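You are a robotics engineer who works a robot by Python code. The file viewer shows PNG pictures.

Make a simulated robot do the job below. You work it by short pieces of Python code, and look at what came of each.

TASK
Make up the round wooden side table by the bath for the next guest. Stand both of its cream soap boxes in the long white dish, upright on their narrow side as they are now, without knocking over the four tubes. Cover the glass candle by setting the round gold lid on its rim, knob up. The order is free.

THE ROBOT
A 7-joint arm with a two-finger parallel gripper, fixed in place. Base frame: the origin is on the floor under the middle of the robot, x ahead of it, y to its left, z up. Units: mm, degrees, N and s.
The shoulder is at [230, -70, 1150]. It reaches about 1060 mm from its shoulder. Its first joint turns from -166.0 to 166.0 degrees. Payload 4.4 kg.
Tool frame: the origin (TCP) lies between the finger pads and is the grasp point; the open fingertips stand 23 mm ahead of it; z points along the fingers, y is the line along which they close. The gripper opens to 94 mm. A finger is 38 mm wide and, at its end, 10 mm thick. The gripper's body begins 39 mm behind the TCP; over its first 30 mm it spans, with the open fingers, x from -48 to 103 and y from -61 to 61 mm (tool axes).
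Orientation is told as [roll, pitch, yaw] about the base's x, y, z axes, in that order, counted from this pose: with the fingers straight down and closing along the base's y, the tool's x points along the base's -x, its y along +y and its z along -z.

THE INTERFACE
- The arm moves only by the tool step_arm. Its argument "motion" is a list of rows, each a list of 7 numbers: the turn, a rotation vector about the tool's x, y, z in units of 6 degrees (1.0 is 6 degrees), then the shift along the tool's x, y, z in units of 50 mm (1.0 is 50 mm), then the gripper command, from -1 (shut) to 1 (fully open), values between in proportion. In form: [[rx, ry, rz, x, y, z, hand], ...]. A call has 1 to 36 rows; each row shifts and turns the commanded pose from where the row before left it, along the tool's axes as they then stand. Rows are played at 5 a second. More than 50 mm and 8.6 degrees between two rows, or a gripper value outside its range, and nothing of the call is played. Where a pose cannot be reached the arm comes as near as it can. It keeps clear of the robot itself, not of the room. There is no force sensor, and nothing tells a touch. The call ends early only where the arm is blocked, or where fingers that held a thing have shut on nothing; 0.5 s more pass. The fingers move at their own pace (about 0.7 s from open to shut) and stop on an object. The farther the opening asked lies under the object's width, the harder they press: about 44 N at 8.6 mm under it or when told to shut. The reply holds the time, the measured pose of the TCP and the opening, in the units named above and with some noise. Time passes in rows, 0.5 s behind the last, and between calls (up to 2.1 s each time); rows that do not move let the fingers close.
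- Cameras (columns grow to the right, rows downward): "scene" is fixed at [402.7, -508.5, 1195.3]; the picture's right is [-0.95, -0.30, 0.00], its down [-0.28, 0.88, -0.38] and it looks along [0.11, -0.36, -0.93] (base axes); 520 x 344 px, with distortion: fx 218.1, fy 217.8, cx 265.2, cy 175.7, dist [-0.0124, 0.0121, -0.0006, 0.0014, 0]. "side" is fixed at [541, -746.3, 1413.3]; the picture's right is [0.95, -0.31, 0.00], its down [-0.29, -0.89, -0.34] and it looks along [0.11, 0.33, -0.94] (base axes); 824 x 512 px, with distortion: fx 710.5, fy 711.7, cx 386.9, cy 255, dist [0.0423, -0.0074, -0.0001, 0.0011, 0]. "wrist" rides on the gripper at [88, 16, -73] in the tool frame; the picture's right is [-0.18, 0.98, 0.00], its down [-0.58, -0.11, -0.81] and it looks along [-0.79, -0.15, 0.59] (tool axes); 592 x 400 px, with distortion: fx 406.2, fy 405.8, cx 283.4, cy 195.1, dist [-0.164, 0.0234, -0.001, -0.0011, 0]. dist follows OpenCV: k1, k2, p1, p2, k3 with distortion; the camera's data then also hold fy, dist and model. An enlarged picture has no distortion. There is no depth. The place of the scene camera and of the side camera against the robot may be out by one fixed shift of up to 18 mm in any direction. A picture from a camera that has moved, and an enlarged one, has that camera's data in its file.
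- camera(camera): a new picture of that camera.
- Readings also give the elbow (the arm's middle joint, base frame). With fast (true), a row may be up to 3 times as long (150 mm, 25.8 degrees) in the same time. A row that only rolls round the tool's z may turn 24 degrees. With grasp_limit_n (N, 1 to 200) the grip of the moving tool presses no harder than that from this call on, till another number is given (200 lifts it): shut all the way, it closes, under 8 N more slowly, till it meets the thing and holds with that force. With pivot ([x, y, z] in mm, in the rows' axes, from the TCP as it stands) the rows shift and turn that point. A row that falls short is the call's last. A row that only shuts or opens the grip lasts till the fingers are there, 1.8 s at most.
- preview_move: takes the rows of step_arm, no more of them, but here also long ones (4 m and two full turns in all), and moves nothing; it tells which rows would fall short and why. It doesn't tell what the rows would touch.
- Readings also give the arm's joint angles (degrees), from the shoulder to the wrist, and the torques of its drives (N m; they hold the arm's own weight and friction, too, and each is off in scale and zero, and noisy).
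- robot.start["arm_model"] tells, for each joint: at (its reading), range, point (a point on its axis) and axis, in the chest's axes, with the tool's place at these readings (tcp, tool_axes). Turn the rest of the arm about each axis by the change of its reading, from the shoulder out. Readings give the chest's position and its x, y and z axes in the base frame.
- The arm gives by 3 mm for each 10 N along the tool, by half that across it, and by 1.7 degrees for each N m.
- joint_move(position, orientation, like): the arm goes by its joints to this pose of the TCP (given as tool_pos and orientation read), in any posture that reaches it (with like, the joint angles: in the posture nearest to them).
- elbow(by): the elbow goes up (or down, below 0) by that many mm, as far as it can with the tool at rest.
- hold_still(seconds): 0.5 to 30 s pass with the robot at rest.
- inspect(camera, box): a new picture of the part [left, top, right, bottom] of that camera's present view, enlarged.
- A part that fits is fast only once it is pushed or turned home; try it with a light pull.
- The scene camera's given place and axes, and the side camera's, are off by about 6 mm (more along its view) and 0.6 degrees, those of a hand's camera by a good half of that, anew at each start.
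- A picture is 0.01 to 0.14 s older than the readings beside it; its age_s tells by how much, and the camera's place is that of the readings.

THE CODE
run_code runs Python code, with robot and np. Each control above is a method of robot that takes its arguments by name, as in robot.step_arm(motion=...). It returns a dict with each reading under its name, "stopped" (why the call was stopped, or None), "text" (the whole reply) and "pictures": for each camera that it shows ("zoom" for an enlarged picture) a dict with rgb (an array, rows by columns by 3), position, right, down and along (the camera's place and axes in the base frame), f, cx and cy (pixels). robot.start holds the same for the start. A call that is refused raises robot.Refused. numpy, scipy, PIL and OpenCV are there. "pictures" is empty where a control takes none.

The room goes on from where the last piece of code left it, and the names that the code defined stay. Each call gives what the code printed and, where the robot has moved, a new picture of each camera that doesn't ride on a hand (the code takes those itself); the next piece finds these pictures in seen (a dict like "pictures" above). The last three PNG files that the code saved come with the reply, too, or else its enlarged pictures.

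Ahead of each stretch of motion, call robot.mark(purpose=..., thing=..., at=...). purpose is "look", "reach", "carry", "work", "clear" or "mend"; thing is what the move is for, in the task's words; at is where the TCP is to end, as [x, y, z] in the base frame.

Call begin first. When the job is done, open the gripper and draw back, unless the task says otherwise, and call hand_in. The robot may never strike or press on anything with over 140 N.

Request:
begin()

```text
The code runs in /workdir/runs/start0.
time_s: 0.0
tool_pos: [283.5, -563.5, 799.5]
orientation: [0.1, 0.0, 0.0]
opening: 93.8
joint angles: [93.7, 55.8, 11.3, 118.4, -56.2, 11.2, -31.5]
joint torques: [1.91, -22.88, 2.53, -4.74, 0.3, -0.38, -0.19]
elbow: [213.6, -480.0, 1377.9]
chest position: [231.4, -1.7, 1149.2]
chest axes: [[1.0, 0.0002, -0.0008], [-0.0002, 1.0, 0.0013], [0.0008, -0.0013, 1.0]]
at 0 s; pictures: scene, side
```

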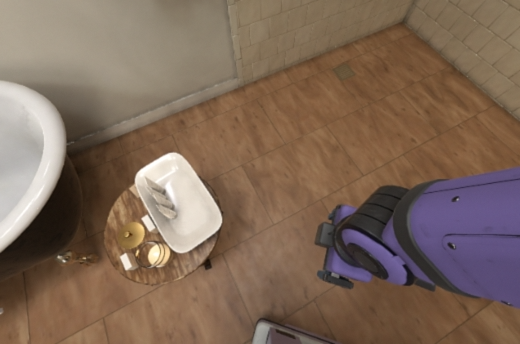

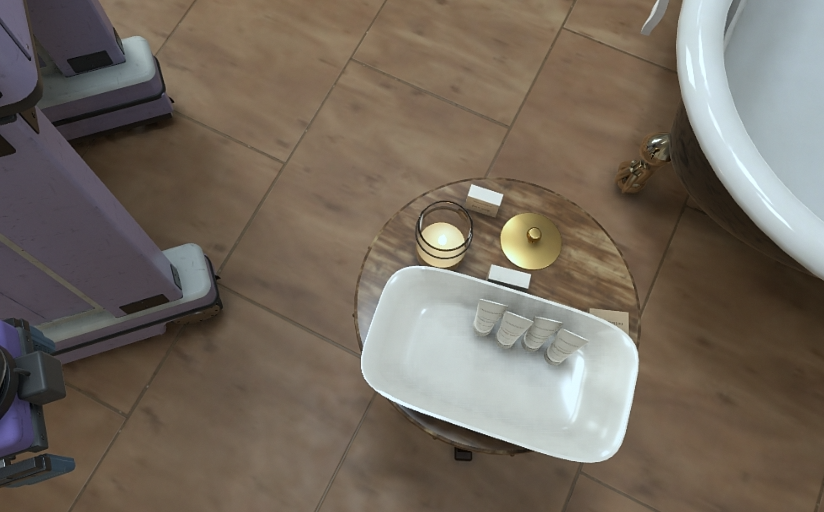

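```python
print(robot.start.keys())
print(robot.start['arm_model'])
from PIL import Image
def save(p,name): Image.fromarray(p['rgb']).save(name)
z1=robot.inspect(camera='side',box=[340,160,660,470])
print(z1['text'])
print({k:v for k,v in z1['pictures']['zoom'].items() if k!='rgb'}, z1['pictures']['zoom']['rgb'].shape)
z2=robot.inspect(camera='scene',box=[95,140,235,295])
print({k:v for k,v in z2['pictures']['zoom'].items() if k!='rgb'})
print({k:v for k,v in robot.start['pictures']['side'].items() if k!='rgb'})
```

```text
dict_keys(['stopped', 'text', 'time_s', 'tool_pos', 'orientation', 'opening', 'joint angles', 'joint torques', 'elbow', 'chest position', 'chest axes', 'pictures', 'arm_model'])
{'at': [93.66, 55.82, 11.33, 118.43, -56.22, 11.22, -31.53], 'range': [[-164.0, 164.0], [-84.0, 118.0], [-147.0, 147.0], [2.0, 147.0], [-164.0, 164.0], [-115.0, 115.0], [-172.0, 172.0]], 'point': [[-0.8, -68.7, -159.4], [-0.9, -68.5, 0.6], [-8.4, -183.9, 79.3], [-19.0, -476.8, 229.2], [4.4, -531.9, 104.0], [51.4, -560.8, -171.8], [51.5, -560.9, -241.8]], 'axis': [[0.0008, -0.0013, -1.0], [0.998, -0.0639, 0.0009], [-0.0533, -0.8248, 0.5629], [0.9854, 0.0477, 0.1632], [0.1674, -0.1028, -0.9805], [0.5229, 0.8524, -0.0001], [0.0016, -0.001, -1.0]], 'slides': [False, False, False, False, False, False, False], 'tcp': [51.7, -561.0, -348.8], 'tool_axes': [[-1.0, 0.0, -0.0016], [0.0, 1.0, -0.001], [0.0016, -0.001, -1.0]]}
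1.66 times; it has an f, cx and cy of its own
{'position': array([ 541. , -746.3, 1413.3]), 'right': array([ 0.951 , -0.3092,  0.    ]), 'down': array([-0.2903, -0.8928, -0.3445]), 'along': array([ 0.1065,  0.3276, -0.9388]), 'f': 1176.4, 'cx': 226.3, 'cy': 156.9, 'age_s': 0.077} (511, 824, 3)
{'position': array([ 402.7, -508.5, 1195.3]), 'right': array([-0.9545, -0.2982,  0.    ]), 'down': array([-0.2764,  0.8846, -0.3756]), 'along': array([ 0.112 , -0.3585, -0.9268]), 'f': 484.8, 'cx': 483.9, 'cy': 79.6, 'age_s': 0.036}
{'position': array([ 541. , -746.3, 1413.3]), 'right': array([ 0.951 , -0.3092,  0.    ]), 'down': array([-0.2903, -0.8928, -0.3445]), 'along': array([ 0.1065,  0.3276, -0.9388]), 'f': 710.5, 'cx': 386.9, 'cy': 255.0, 'fy': 711.7, 'dist': array([ 0.0423, -0.0074, -0.0001,  0.0011,  0.    ]), 'model': 'radial', 'age_s': 0.077}
at 0 s; pictures: 002_zoom.png, 003_zoom.png
```

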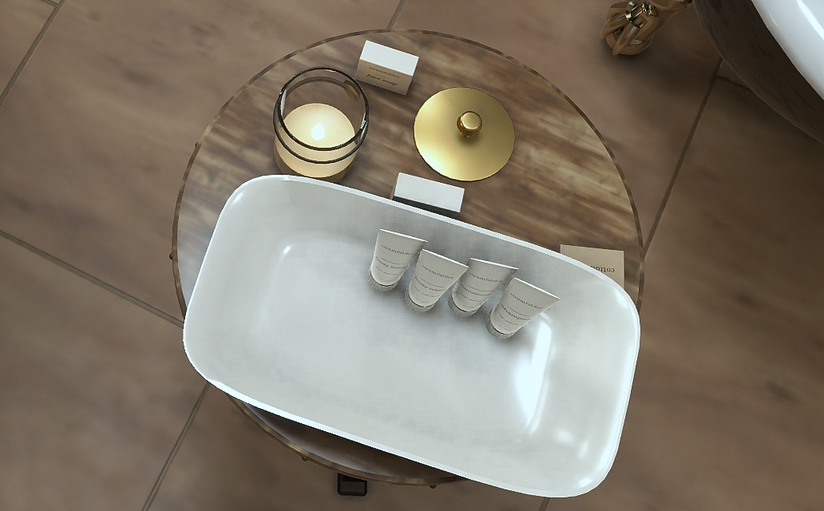

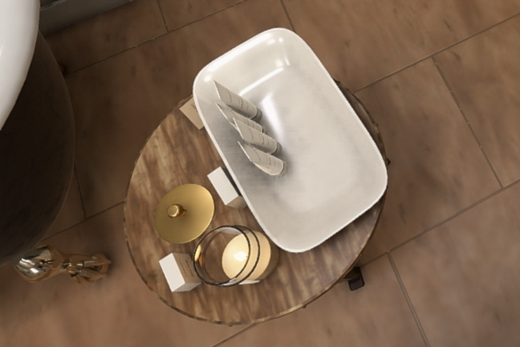

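```python
Z={}
Z['s1']=robot.inspect(camera='side',box=[405,175,575,300])['pictures']['zoom']
Z['c1']=robot.inspect(camera='scene',box=[110,208,180,278])['pictures']['zoom']
Z['s2']=robot.inspect(camera='side',box=[480,260,650,380])['pictures']['zoom']
for k in Z:
    im=Image.fromarray(Z[k]['rgb']); print(k,im.size,Z[k]['f']); im.resize((im.width*2,im.height*2),Image.LANCZOS).save(k+'.png')
```

```text
s1 (824, 511) 2911.0
c1 (520, 347) 1070.8
s2 (824, 511) 3035.8
at 0 s; pictures: s1.png, c1.png, s2.png
```

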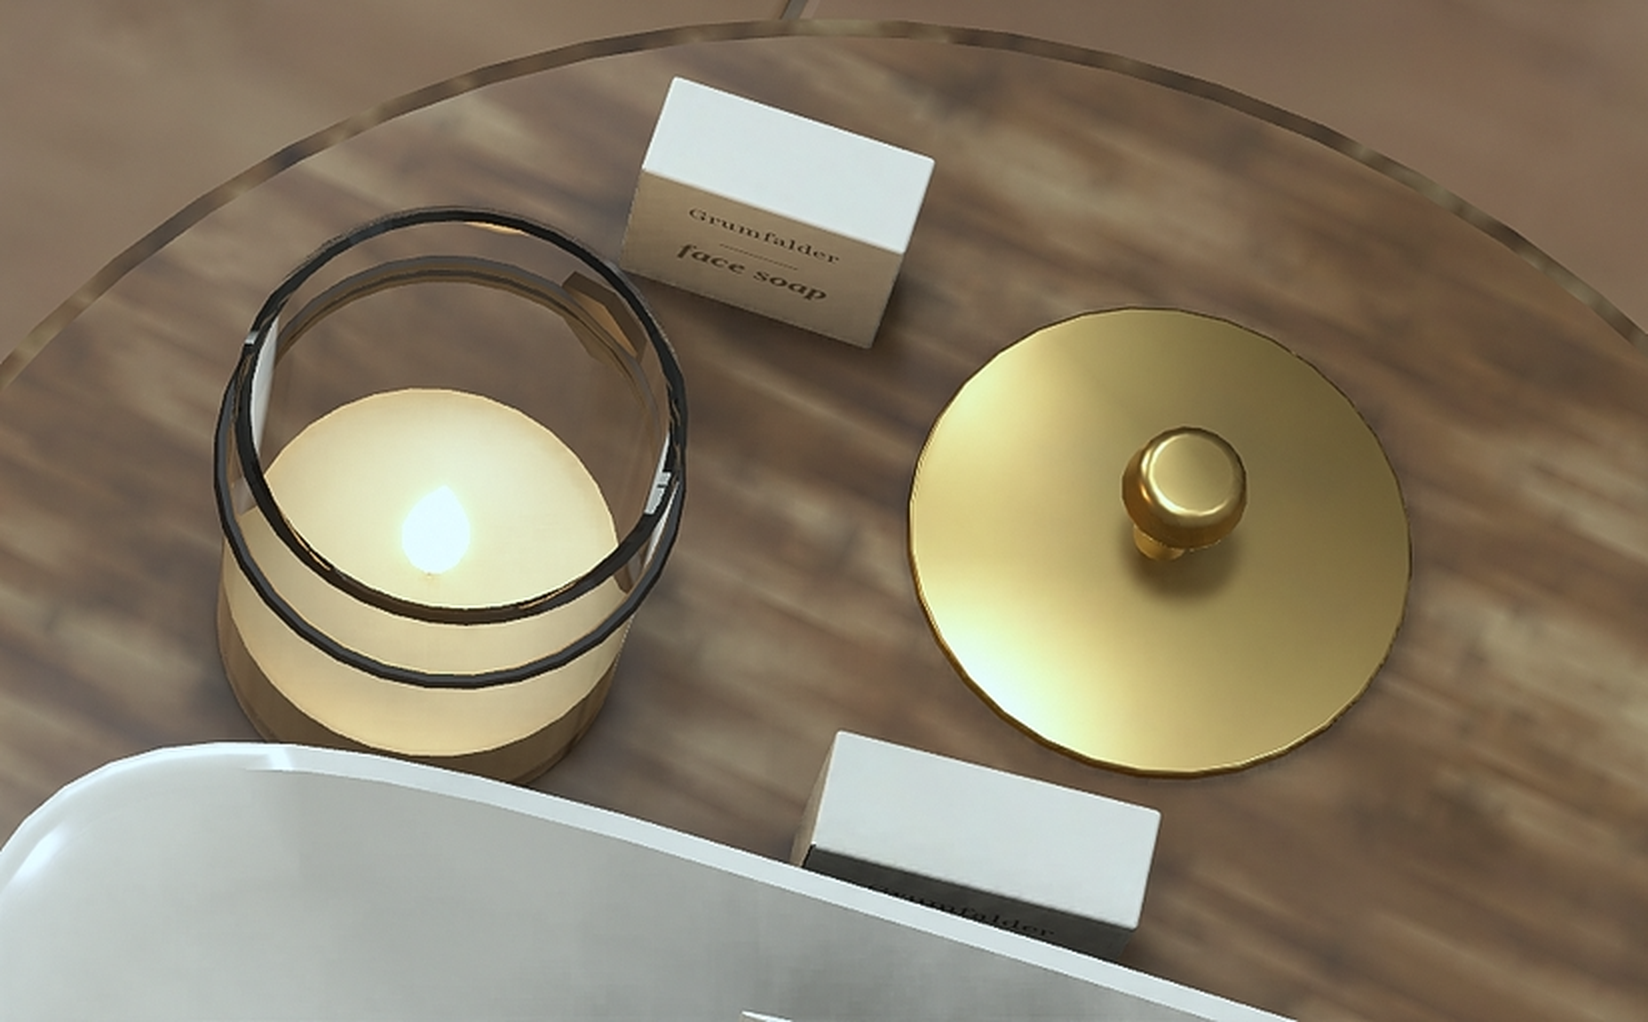

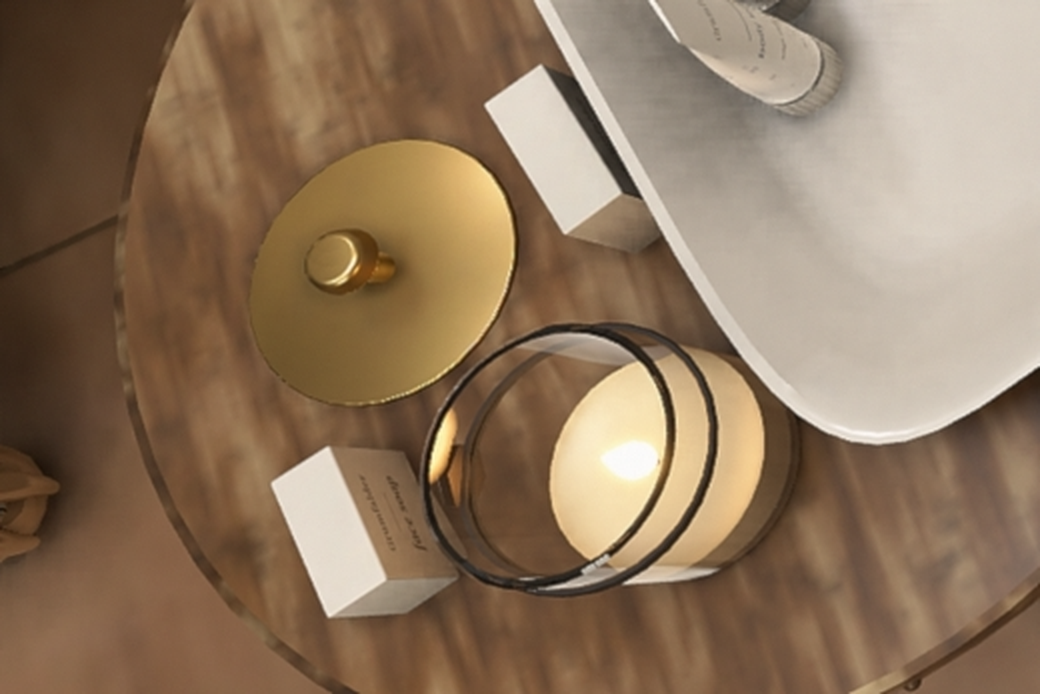

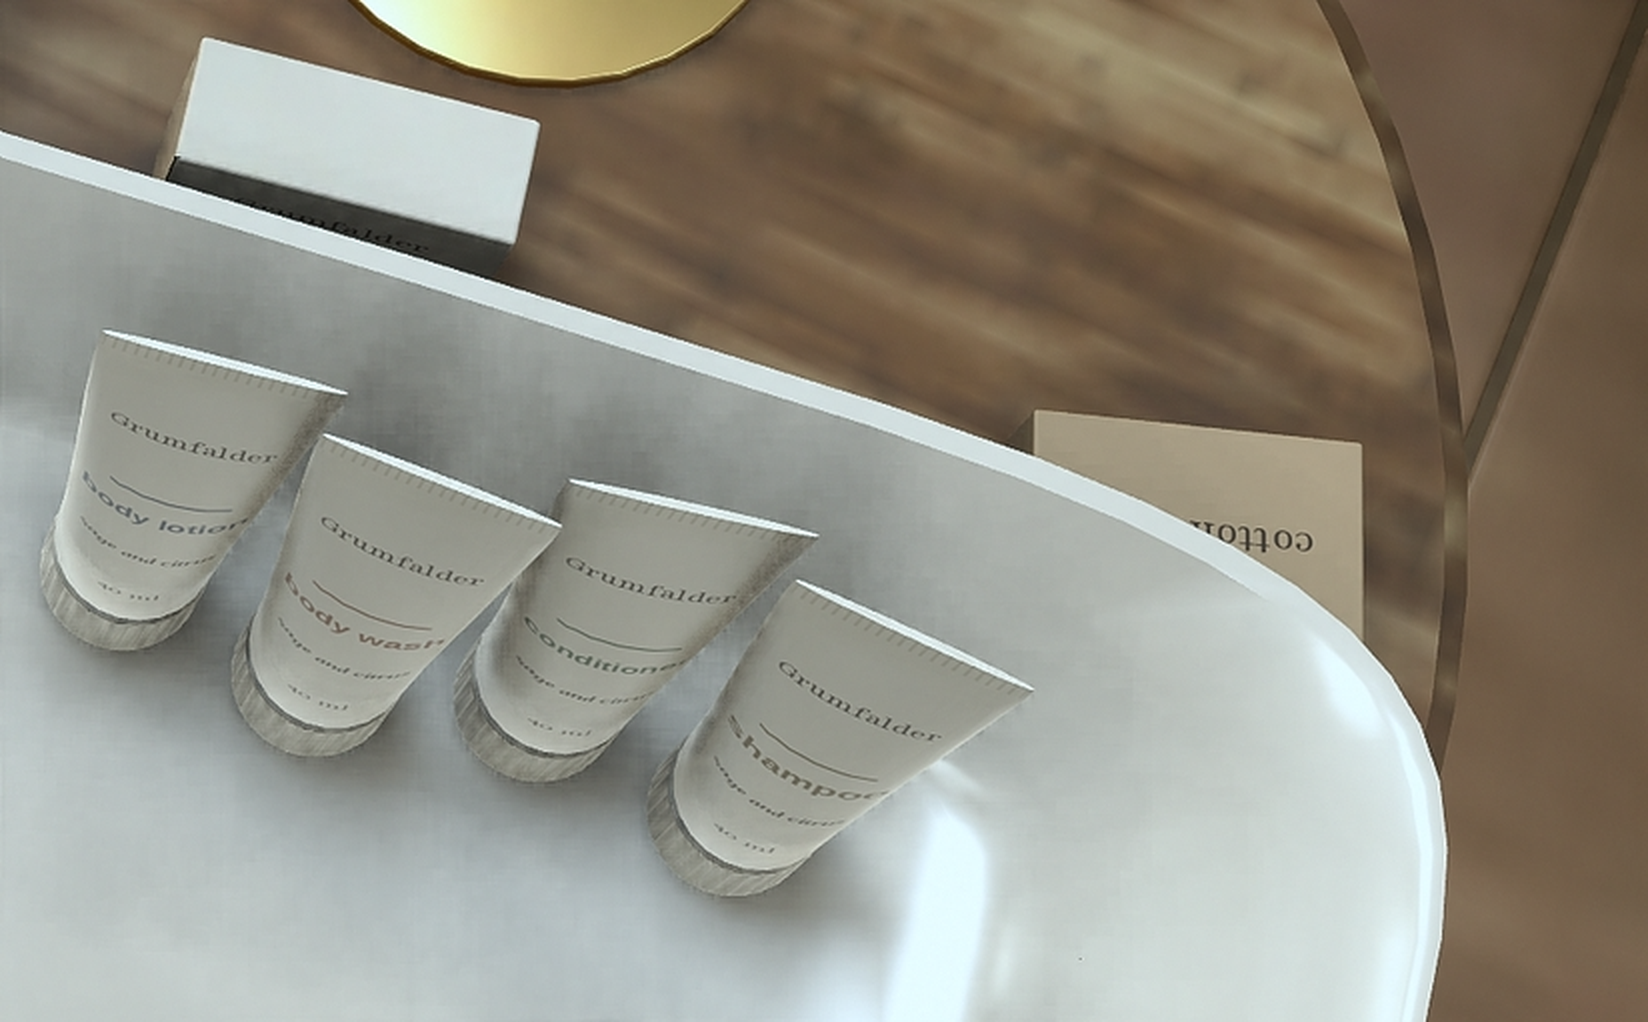

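```python
import cv2
def ray(p,u,v,s=1):
    u=(u+0.5)/s-0.5; v=(v+0.5)/s-0.5
    if 'dist' in p and p['dist'] is not None:
        K=np.array([[p['f'],0,p['cx']],[0,p.get('fy',p['f']),p['cy']],[0,0,1]])
        x,y=cv2.undistortPointsIter(np.array([[[u,v]]],float),K,np.array(p['dist'],float),None,None,(3,100,1e-9))[0,0]
    else:
        x=(u-p['cx'])/p['f']; y=(v-p['cy'])/p['f']
    d=x*np.array(p['right'])+y*np.array(p['down'])+np.array(p['along'])
    return np.array(p['position'],float), d/np.linalg.norm(d)
def tri(*rays):
    A=np.zeros((3,3));b=np.zeros(3)
    for o,d in rays:
        M=np.eye(3)-np.outer(d,d);A+=M;b+=M@o
    X=np.linalg.solve(A,b)
    return X,[float(np.linalg.norm(np.cross(X-o,d))) for o,d in rays]
def atz(r,z):
    o,d=r; return o+d*(z-o[2])/d[2]
def proj(p,X,s=1):
    X=np.atleast_2d(np.array(X,float))-p['position']
    c=np.stack([X@p['right'],X@p['down'],X@p['along']],1)
    if 'dist' in p and p['dist'] is not None:
        K=np.array([[p['f'],0,p['cx']],[0,p.get('fy',p['f']),p['cy']],[0,0,1]])
        uv=cv2.projectPoints(c,np.zeros(3),np.zeros(3),K,np.array(p['dist'],float))[0][:,0]
    else:
        uv=np.stack([c[:,0]/c[:,2]*p['f']+p['cx'],c[:,1]/c[:,2]*p['f']+p['cy']],1)
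    return (uv+0.5)*s-0.5
np.set_printoptions(precision=1,suppress=True)
pairs={'A1':((677,77),(329,617)),'A2':((935,158),(271,483)),'A3':((903,253),(330,447)),'A4':((641,168),(387,580)),
'A3b':((869,348),(405,451)),'A4b':((620,268),(459,577)),
'B1':((839,731),(565,235)),'B2':((1161,811),(485,104)),'B3':((1137,929),(541,65)),'B4':((812,845),(621,193)),
'knob':((1191,473),(331,259)),'wick':((430,577),(660,458))}
P={}
for k,(a,b) in pairs.items():
    X,e=tri(ray(Z['s1'],*a,2),ray(Z['c1'],*b,2));P[k]=X;print(k,X,np.round(e,1))
Z['c2']=robot.inspect(camera='scene',box=[125,148,230,218])['pictures']['zoom']
Z['c3']=robot.inspect(camera='scene',box=[135,195,235,262])['pictures']['zoom']
Z['s3']=robot.inspect(camera='side',box=[350,255,650,470])['pictures']['zoom']
for k in ['c2','c3','s3']:
    im=Image.fromarray(Z[k]['rgb']); print(k,im.size,Z[k]['f']); im.resize((im.width*2,im.height*2),Image.LANCZOS).save(k+'.png')
```

```text
A1 [ 789.8 -366.6  501.9] [2.7 2.7]
A2 [ 827.1 -394.1  500.5] [2.6 2.6]
A3 [ 815.7 -408.7  499.7] [2.4 2.4]
A4 [ 777.7 -381.2  503.2] [2.4 2.4]
A3b [ 815.3 -409.3  460.2] [2.4 2.4]
A4b [ 778.3 -381.6  462.3] [2.1 2.1]
B1 [ 772.8 -487.9  508.1] [1.4 1.4]
B2 [ 818.4 -517.   506.5] [1.5 1.5]
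B3 [ 807.7 -534.   505.4] [1. 1.]
B4 [ 761.5 -505.   509. ] [1.1 1.1]
knob [ 851.2 -457.9  489.4] [1.9 1.9]
wick [ 721.1 -435.8  490.8] [1.5 1.5]
c2 (520, 347) 1071.2
c3 (520, 347) 1118.9
s3 (824, 511) 1697.4
at 0 s; pictures: c2.png, c3.png, s3.png
```

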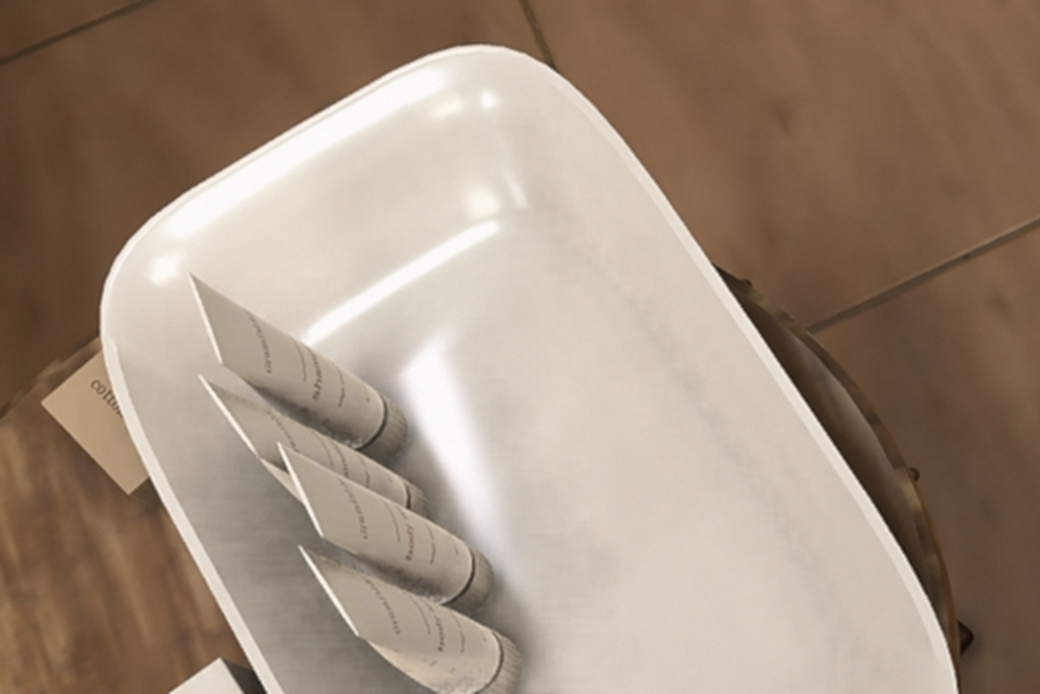

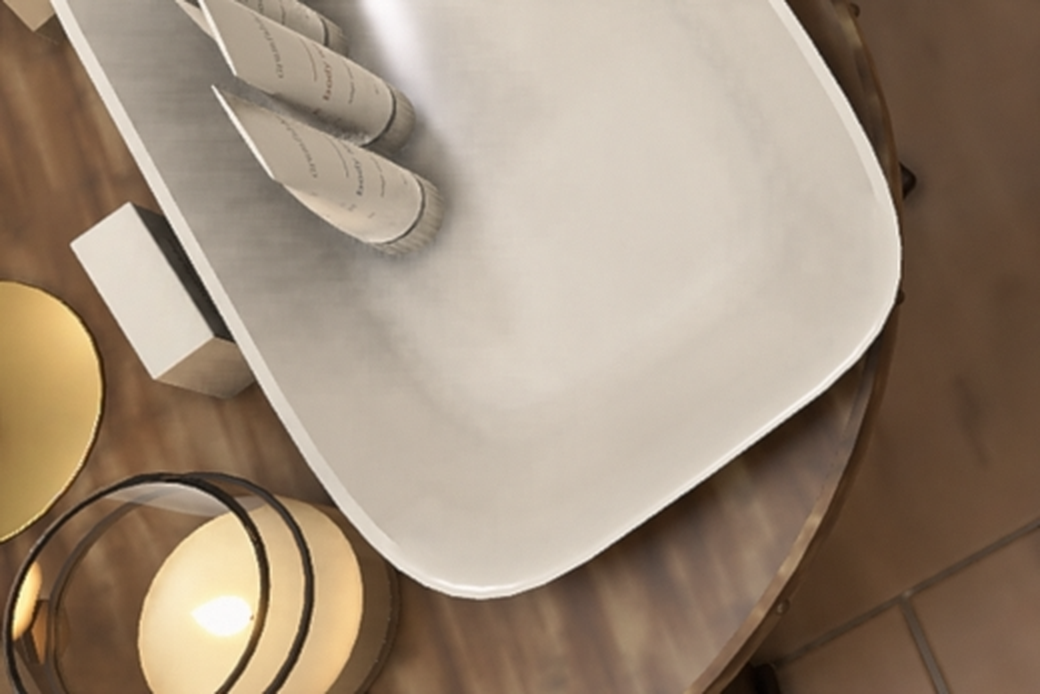

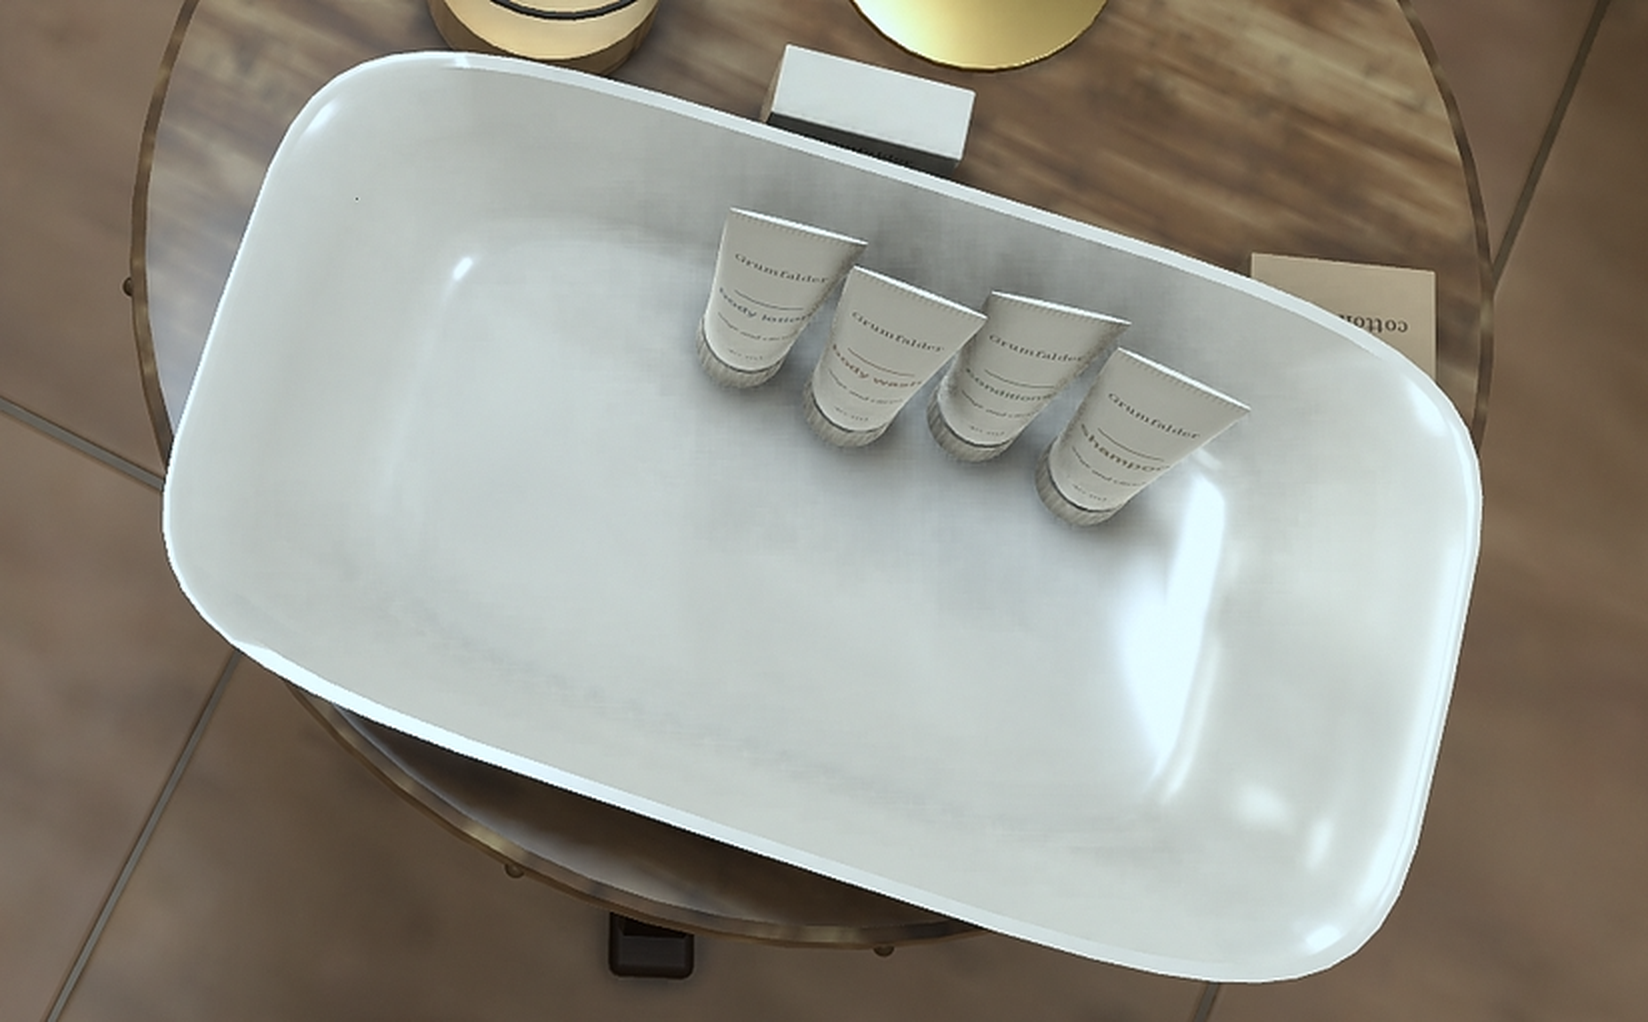

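```python
pairs={'T1a':((731,208),(358,637)),'T1b':((867,243),(301,547)),'T2a':((856,266),(323,540)),'T2b':((987,317),(279,443)),'T3b':((1131,322),(199,375)),'T4a':((1121,349),(220,363)),'T4b':((1250,409),(191,274)),
'cot1':((1252,254),(129,494)),'cot2':((1434,271),(41,402))}
for k,(a,b) in pairs.items():
    X,e=tri(ray(Z['s3'],*a,2),ray(Z['c2'],*b,2));P[k]=X;print(k,X,np.round(e,1))
def ortho(p,z,x0=560,x1=980,y0=-830,y1=-330,s=2):
    xs=np.arange(x0,x1,1/s); ys=np.arange(y1,y0,-1/s)
    XX,YY=np.meshgrid(xs,ys)
    uv=proj(p,np.stack([XX.ravel(),YY.ravel(),np.full(XX.size,z)],1)).astype(np.float32)
    return cv2.remap(p['rgb'],uv[:,0].reshape(XX.shape),uv[:,1].reshape(XX.shape),cv2.INTER_CUBIC)
S0=z1['pictures']['zoom'];C0=z2['pictures']['zoom']
from scipy.optimize import least_squares
def fitcircle(obs,x0):
    def f(q):
        return [np.linalg.norm(atz(r,q[2])[:2]-q[:2])-q[3] for r in obs]
    s=least_squares(f,x0); return s.x,np.round(s.fun,1)
rim_s=[(460,207),(350,231),(262,313),(237,400),(262,500),(340,590),(460,624),(570,600),(650,530),(686,420),(655,310),(570,236)]
rim_c=[(570,324),(500,347),(440,410),(419,480),(440,550),(515,590),(600,568),(660,500),(677,430),(650,360)]
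print(fitcircle([ray(Z['s1'],*a,2) for a in rim_s]+[ray(Z['c1'],*a,2) for a in rim_c],[721,-436,550,38]))
lid_s=[(1160,308),(1030,335),(940,425),(908,520),(935,630),(1030,735),(1160,775),(1290,745),(1385,650),(1411,550),(1380,440),(1290,348)]
lid_c=[(410,139),(330,165),(270,228),(249,310),(285,383),(355,405),(440,376),(500,305),(517,235),(485,167)]
print(fitcircle([ray(Z['s1'],*a,2) for a in lid_s]+[ray(Z['c1'],*a,2) for a in lid_c],[851,-458,470,45]))
# dish rim
d_s=[(163,510),(180,420),(230,270),(285,135),(330,80),(380,57),(440,51),(520,57),(620,78),(760,120),(950,175),(1150,240),(1250,277),(1350,322),(1435,380),(1472,440),(1482,510),(1470,610),(1440,750),(1412,870),(1375,935),(1320,970),(1250,982),(1160,972),(1000,930),(800,867),(600,802),(400,735),(290,680),(215,630),(175,570)]
d_c2=[(100,320),(108,270),(150,220),(250,155),(350,95),(420,58),(475,44),(530,55),(590,98),(650,175),(720,275),(800,395),(870,500),(920,585),(950,660),(257,692),(200,575),(150,478),(112,390)]
d_c3=[(901,260),(890,315),(850,365),(750,445),(650,520),(560,578),(480,599),(420,585),(370,545),(300,455),(240,355),(160,205),(880,170)]
from scipy.interpolate import splprep,splev
for z in range(500,560,5):
    a=np.array([atz(ray(Z['s3'],*q,2),z)[:2] for q in d_s+d_s[:1]])
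    tck,_=splprep(a.T,s=3,per=1);cur=np.array(splev(np.linspace(0,1,2000),tck)).T
    b=np.array([atz(ray(Z['c2'],*q,2),z)[:2] for q in d_c2]+[atz(ray(Z['c3'],*q,2),z)[:2] for q in d_c3])
    print(z,np.sqrt(np.mean([np.min(np.sum((cur-q)**2,1)) for q in b])))
```

```text
T1a [ 722.4 -547.8  591.8] [0.9 0.9]
T1b [ 752.1 -566.6  589.4] [1.1 1.1]
T2a [ 748.  -570.8  587.4] [0.9 0.9]
T2b [ 774.2 -593.4  587.9] [0.9 0.9]
T3b [ 808.4 -605.5  586.6] [1. 1.]
T4a [ 803.4 -611.   587.3] [0.5 0.5]
T4b [ 828.9 -634.8  583.8] [0.8 0.8]
cot1 [ 887.4 -577.6  469.8] [0.8 0.8]
cot2 [ 935.3 -598.4  469.1] [1. 1.]
(array([ 722.3, -432.9,  555.6,   35.6]), array([ 2. ,  1.5,  0.5, -0.4, -1.7, -1.2, -1.4, -1. , -0.4,  0.9,  2.1,
        2.1,  1.2, -0.2, -1.6, -2.2, -2.8, -2.1, -0.1,  1.2,  2. ,  1.6]))
(array([ 852. , -457.8,  458.7,   43.7]), array([ 2.1,  1.3, -0.2,  0.1, -0.8, -0.8, -1.1, -1.4, -0.6,  0.9,  1.9,
        2.4,  0.7, -0.6, -1.6, -2.2, -2.3, -1.7, -0.3,  0.8,  2.1,  1.4]))
500 4.183744160133486
505 3.4231816958755323
510 2.9878222952859748
515 3.0154672862637826
520 3.5033191342872696
525 4.275734050642696
530 5.212117344704006
535 6.236412502811912
540 7.3084417549568785
545 8.40743974003988
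550 9.520373430171789
555 10.635890058994288
at 0 s; pictures: none, as the robot has not moved
```

```python
def plan(img,x0=560,y1=-330,s=2):
    img=img.copy()
    for x in range(600,980,50):
        cv2.line(img,((x-x0)*s,0),((x-x0)*s,img.shape[0]),(0,160,255),1);cv2.putText(img,str(x),((x-x0)*s+2,12),0,0.45,(255,255,0),1)
    for y in range(-800,-330,50):
        cv2.line(img,(0,(y1-y)*s),(img.shape[1],(y1-y)*s),(0,160,255),1);cv2.putText(img,str(y),(2,(y1-y)*s-2),0,0.45,(255,255,0),1)
    for k,X in P.items():
        cv2.circle(img,(int((X[0]-x0)*s),int((y1-X[1])*s)),3,(255,0,0),-1)
    cv2.circle(img,(int((722-x0)*s),int((y1+433)*s)),38*s,(255,0,0),1)
    cv2.circle(img,(int((852-x0)*s),int((y1+458)*s)),44*s,(255,0,0),1)
    return img
Image.fromarray(np.hstack([plan(ortho(S0,513)),plan(ortho(C0,513))])).save('plan.png')
```

```text
at 0 s; pictures: plan.png
```

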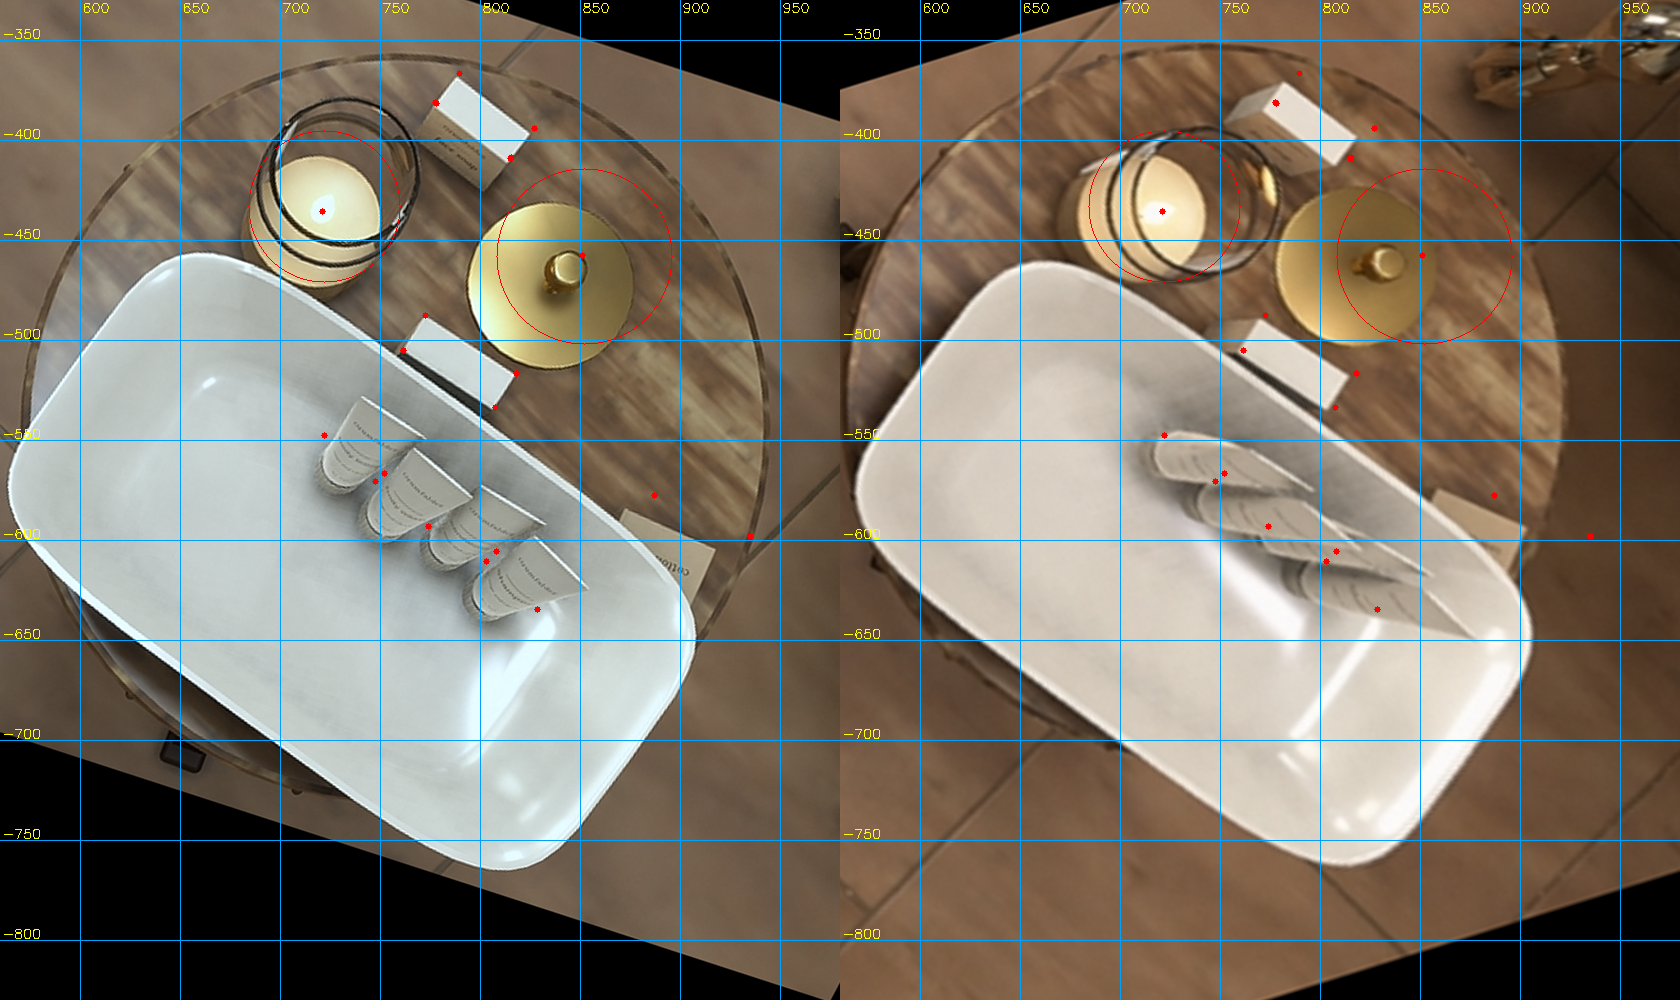

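```python
Z['g1']=robot.inspect(camera='side',box=[0,310,160,512])['pictures']['zoom']
Z['g2']=robot.inspect(camera='scene',box=[300,180,440,300])['pictures']['zoom']
w=robot.camera(camera='wrist');Z['w0']=w['pictures']['wrist']
print({k:v for k,v in Z['w0'].items() if k!='rgb'})
for k in ['g1','g2','w0']:
    im=Image.fromarray(Z[k]['rgb']); print(k,im.size,Z[k]['f']); im.resize((im.width*2,im.height*2),Image.LANCZOS).save(k+'.png')
```

```text
{'position': array([ 194.6, -546.3,  870.2]), 'right': array([0.2, 1. , 0. ]), 'down': array([ 0.6, -0.1,  0.8]), 'along': array([ 0.8, -0.1, -0.6]), 'f': 406.2, 'cx': 283.4, 'cy': 195.1, 'fy': 405.8, 'dist': array([-0.2,  0. , -0. , -0. ,  0. ]), 'model': 'radial', 'age_s': 0.031}
g1 (824, 511) 1815.1
g2 (520, 347) 627.2
w0 (592, 400) 406.2
at 0 s; pictures: g1.png, g2.png, w0.png
```

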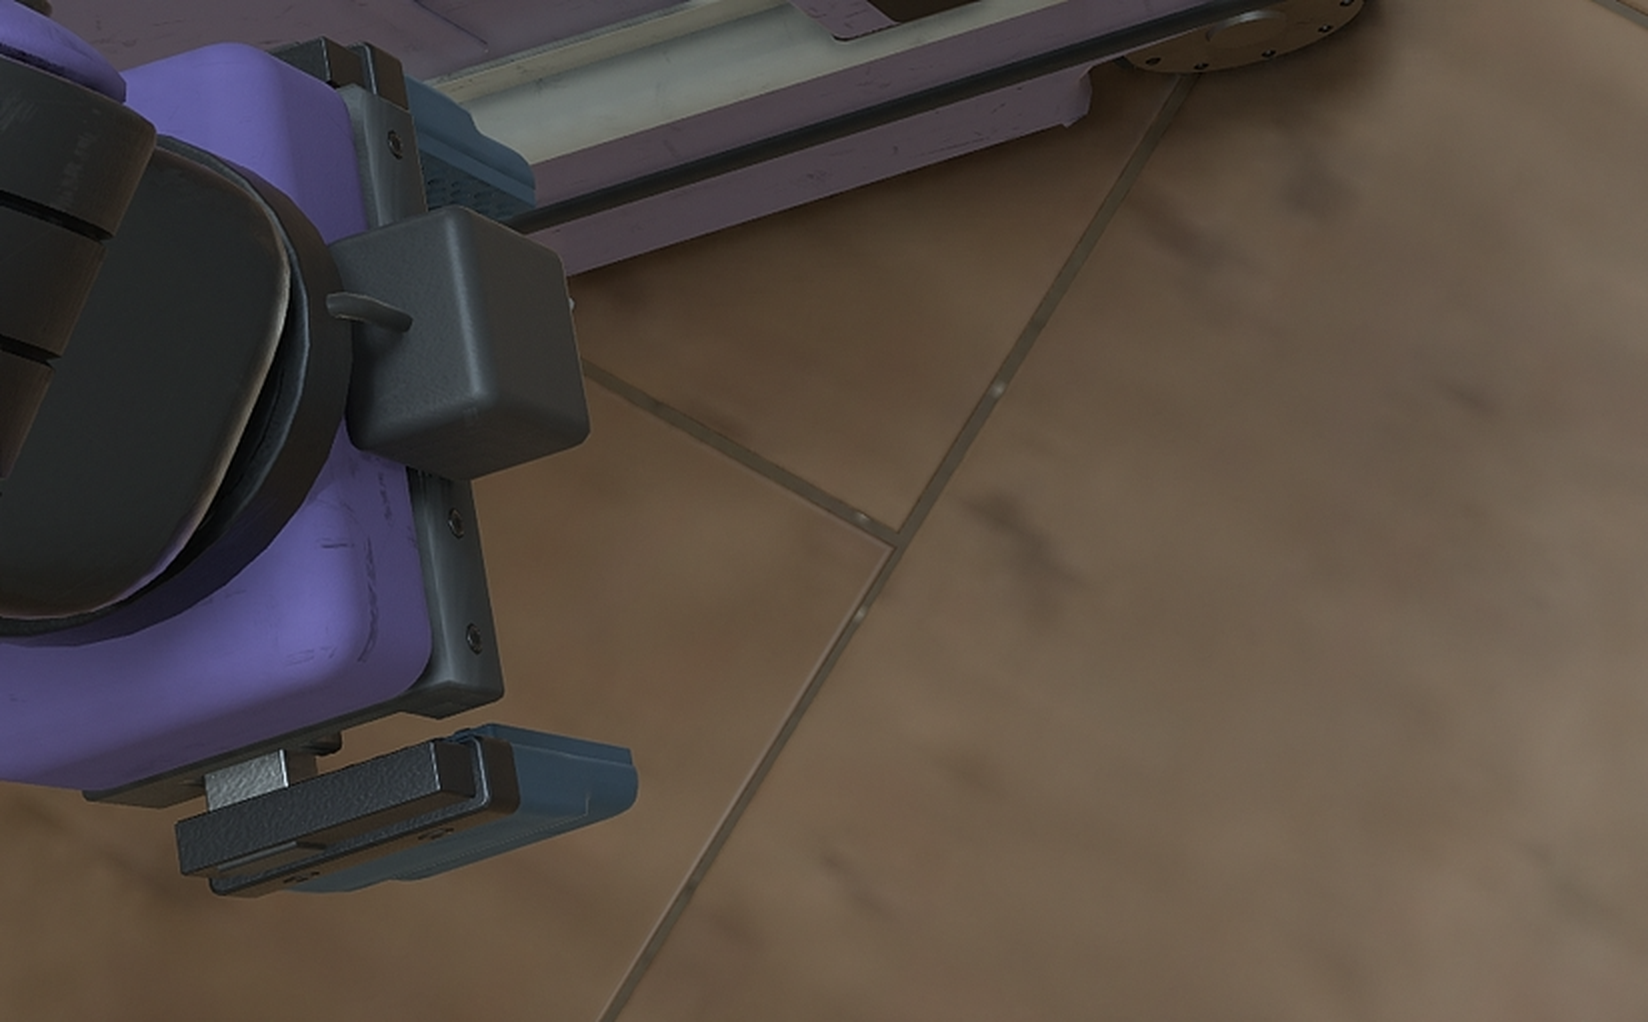

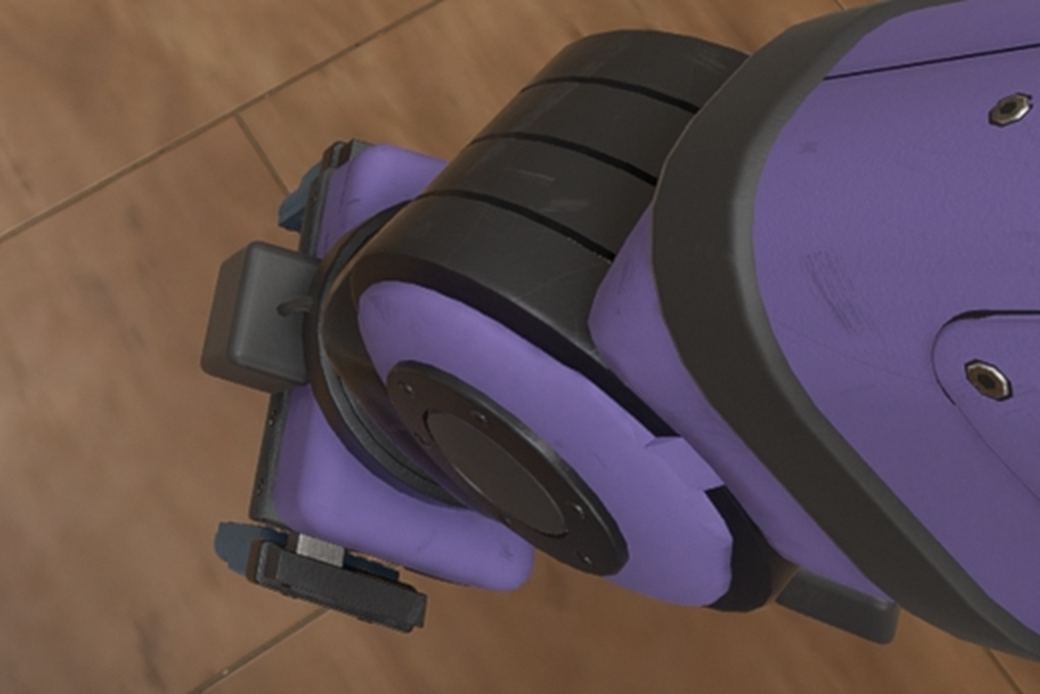

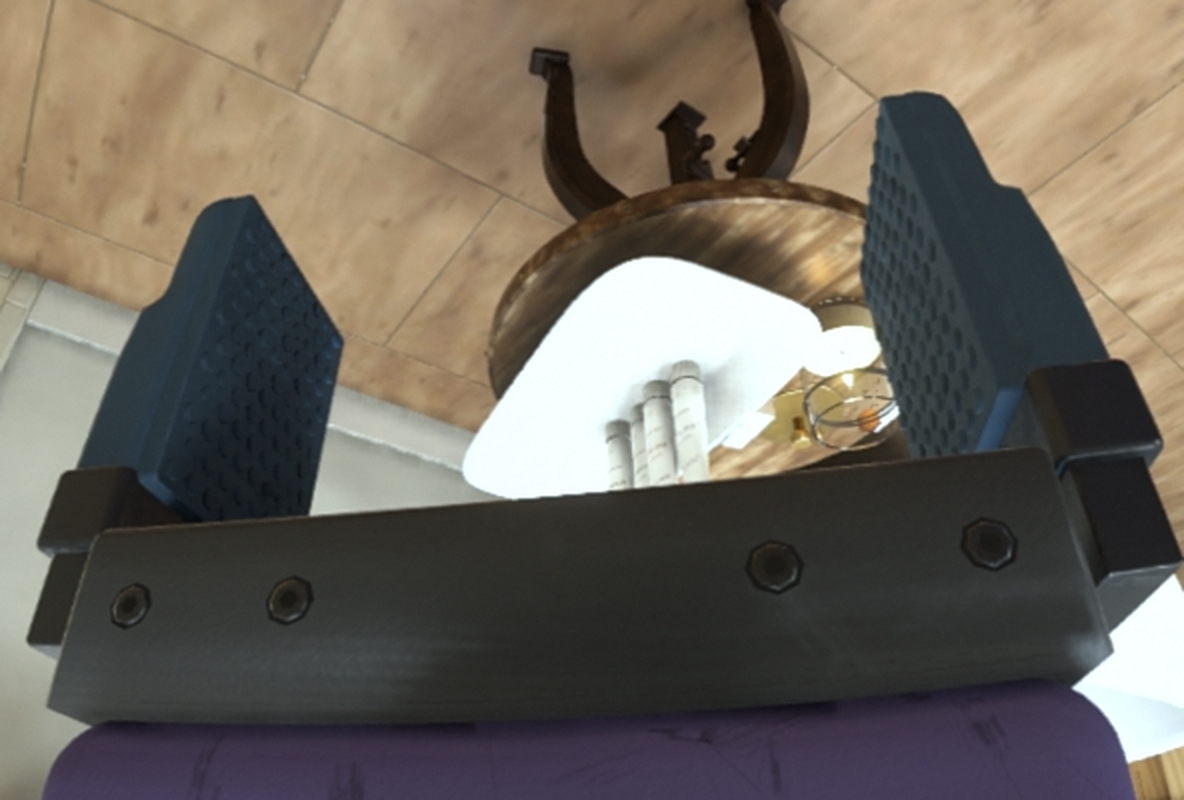

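```python
Z['w1']=robot.inspect(camera='wrist',box=[295,140,460,250])['pictures']['zoom']
for k in ['w1']:
    im=Image.fromarray(Z[k]['rgb']); print(k,im.size,Z[k]['f']); im.resize((im.width*3,im.height*3),Image.LANCZOS).save(k+'.png')
for k in P: print(k,proj(Z['w1'],P[k],3))
from scipy.spatial.transform import Rotation as Rot
R0=np.diag([-1.,1,-1])
def Rof(rpy): return Rot.from_euler('xyz',rpy,degrees=True).as_matrix()@R0
tp=np.array(robot.start['tool_pos']);Rt=Rof(robot.start['orientation'])
g={'carr_a':((178,824),(416,590)),'carr_b':((184,876),(409,620)),'carr_c':((431,742),(279,548)),'carr_d':((440,793),(272,579)),
'slide_a':((205,773),(345,548)),'slide_b':((284,751),(299,534)),'tipin':((629,749),(221,522)),'screw1':((474,638),(259,487)),'screw2':((456,522),(272,419)),'cable':((408,322),(281,310))}
for k,(a,b) in g.items():
    X,e=tri(ray(Z['g1'],*a,2),ray(Z['g2'],*b,2));print(k,Rt.T@(X-tp),np.round(e,1))
# wrist: finger corners
def totool(r,tp,Rt): return Rt.T@(r[0]-tp),Rt.T@r[1]
tpw=np.array(w['tool_pos']);Rtw=Rof(w['orientation']);print(tpw,w['orientation'])
for nm,uv,y in [('L tip near',(251,196),-47),('L tip far',(343,340),-47),('R tip near',(881,98),47),('R tip far',(861,270),47),('L pad base',(152,478),-47),('R pad base',(1000,390),47)]:
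    o,d=totool(ray(Z['w0'],*uv,2),tpw,Rtw);print(nm,o+d*(y-o[1])/d[1])
for x in [22,25,28]:
  for nm,uv in [('s1',(130,605)),('s2',(290,601)),('s3',(775,567)),('s4',(989,544)),('rail',(97,531)),('rail',(1045,447))]:
    o,d=totool(ray(Z['w0'],*uv,2),tpw,Rtw);print(nm,o+d*(x-o[0])/d[0])
```

```text
w1 (592, 399) 1399.3
A1 [[1693.5  780.1]]
A2 [[1482.8  913.5]]
A3 [[1398.1  882.4]]
A4 [[1609.9  754.7]]
A3b [[1344.2  684.7]]
A4b [[1544.5  547.2]]
B1 [[917.3 835.1]]
B2 [[737.2 990.9]]
B3 [[631.5 962.5]]
B4 [[807.5 812.7]]
knob [[1072.4  968.1]]
wick [[1260.3  515.2]]
T1a [[ 571.1 1191.1]]
T1b [[ 450.7 1284.1]]
T2a [[ 418.7 1261.1]]
T2b [[ 283.6 1356.9]]
T3b [[ 230.2 1450.7]]
T4a [[ 192.1 1444.4]]
T4b [[  66.3 1501.9]]
cot1 [[ 396.  1040.1]]
cot2 [[ 311.9 1167.5]]
carr_a [141.1  17.1 249.2] [27.7 27.7]
carr_b [170.7  24.4 319.9] [34.3 34.3]
carr_c [ 69.9  15.5 218.9] [31. 31.]
carr_d [ 89.4  21.8 276.9] [38.3 38.3]
slide_a [ 79.9   8.8 148.4] [34.5 34.5]
slide_b [ 59.1   7.9 138.1] [36. 36.]
tipin [ 52.8  11.3 275.7] [28.6 28.6]
screw1 [ 26.2   6.4 124.5] [21.9 21.9]
screw2 [-5.8 -1.8 26.2] [12.4 12.4]
cable [-45.4  -7.5 -94.9] [4.2 4.2]
Traceback (most recent call last):
  File "code7", line 15, in <module>
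    tpw=np.array(w['tool_pos']);Rtw=Rof(w['orientation']);print(tpw,w['orientation'])
                 ~^^^^^^^^^^^^
KeyError: 'tool_pos'
at 0 s; pictures: w1.png
```

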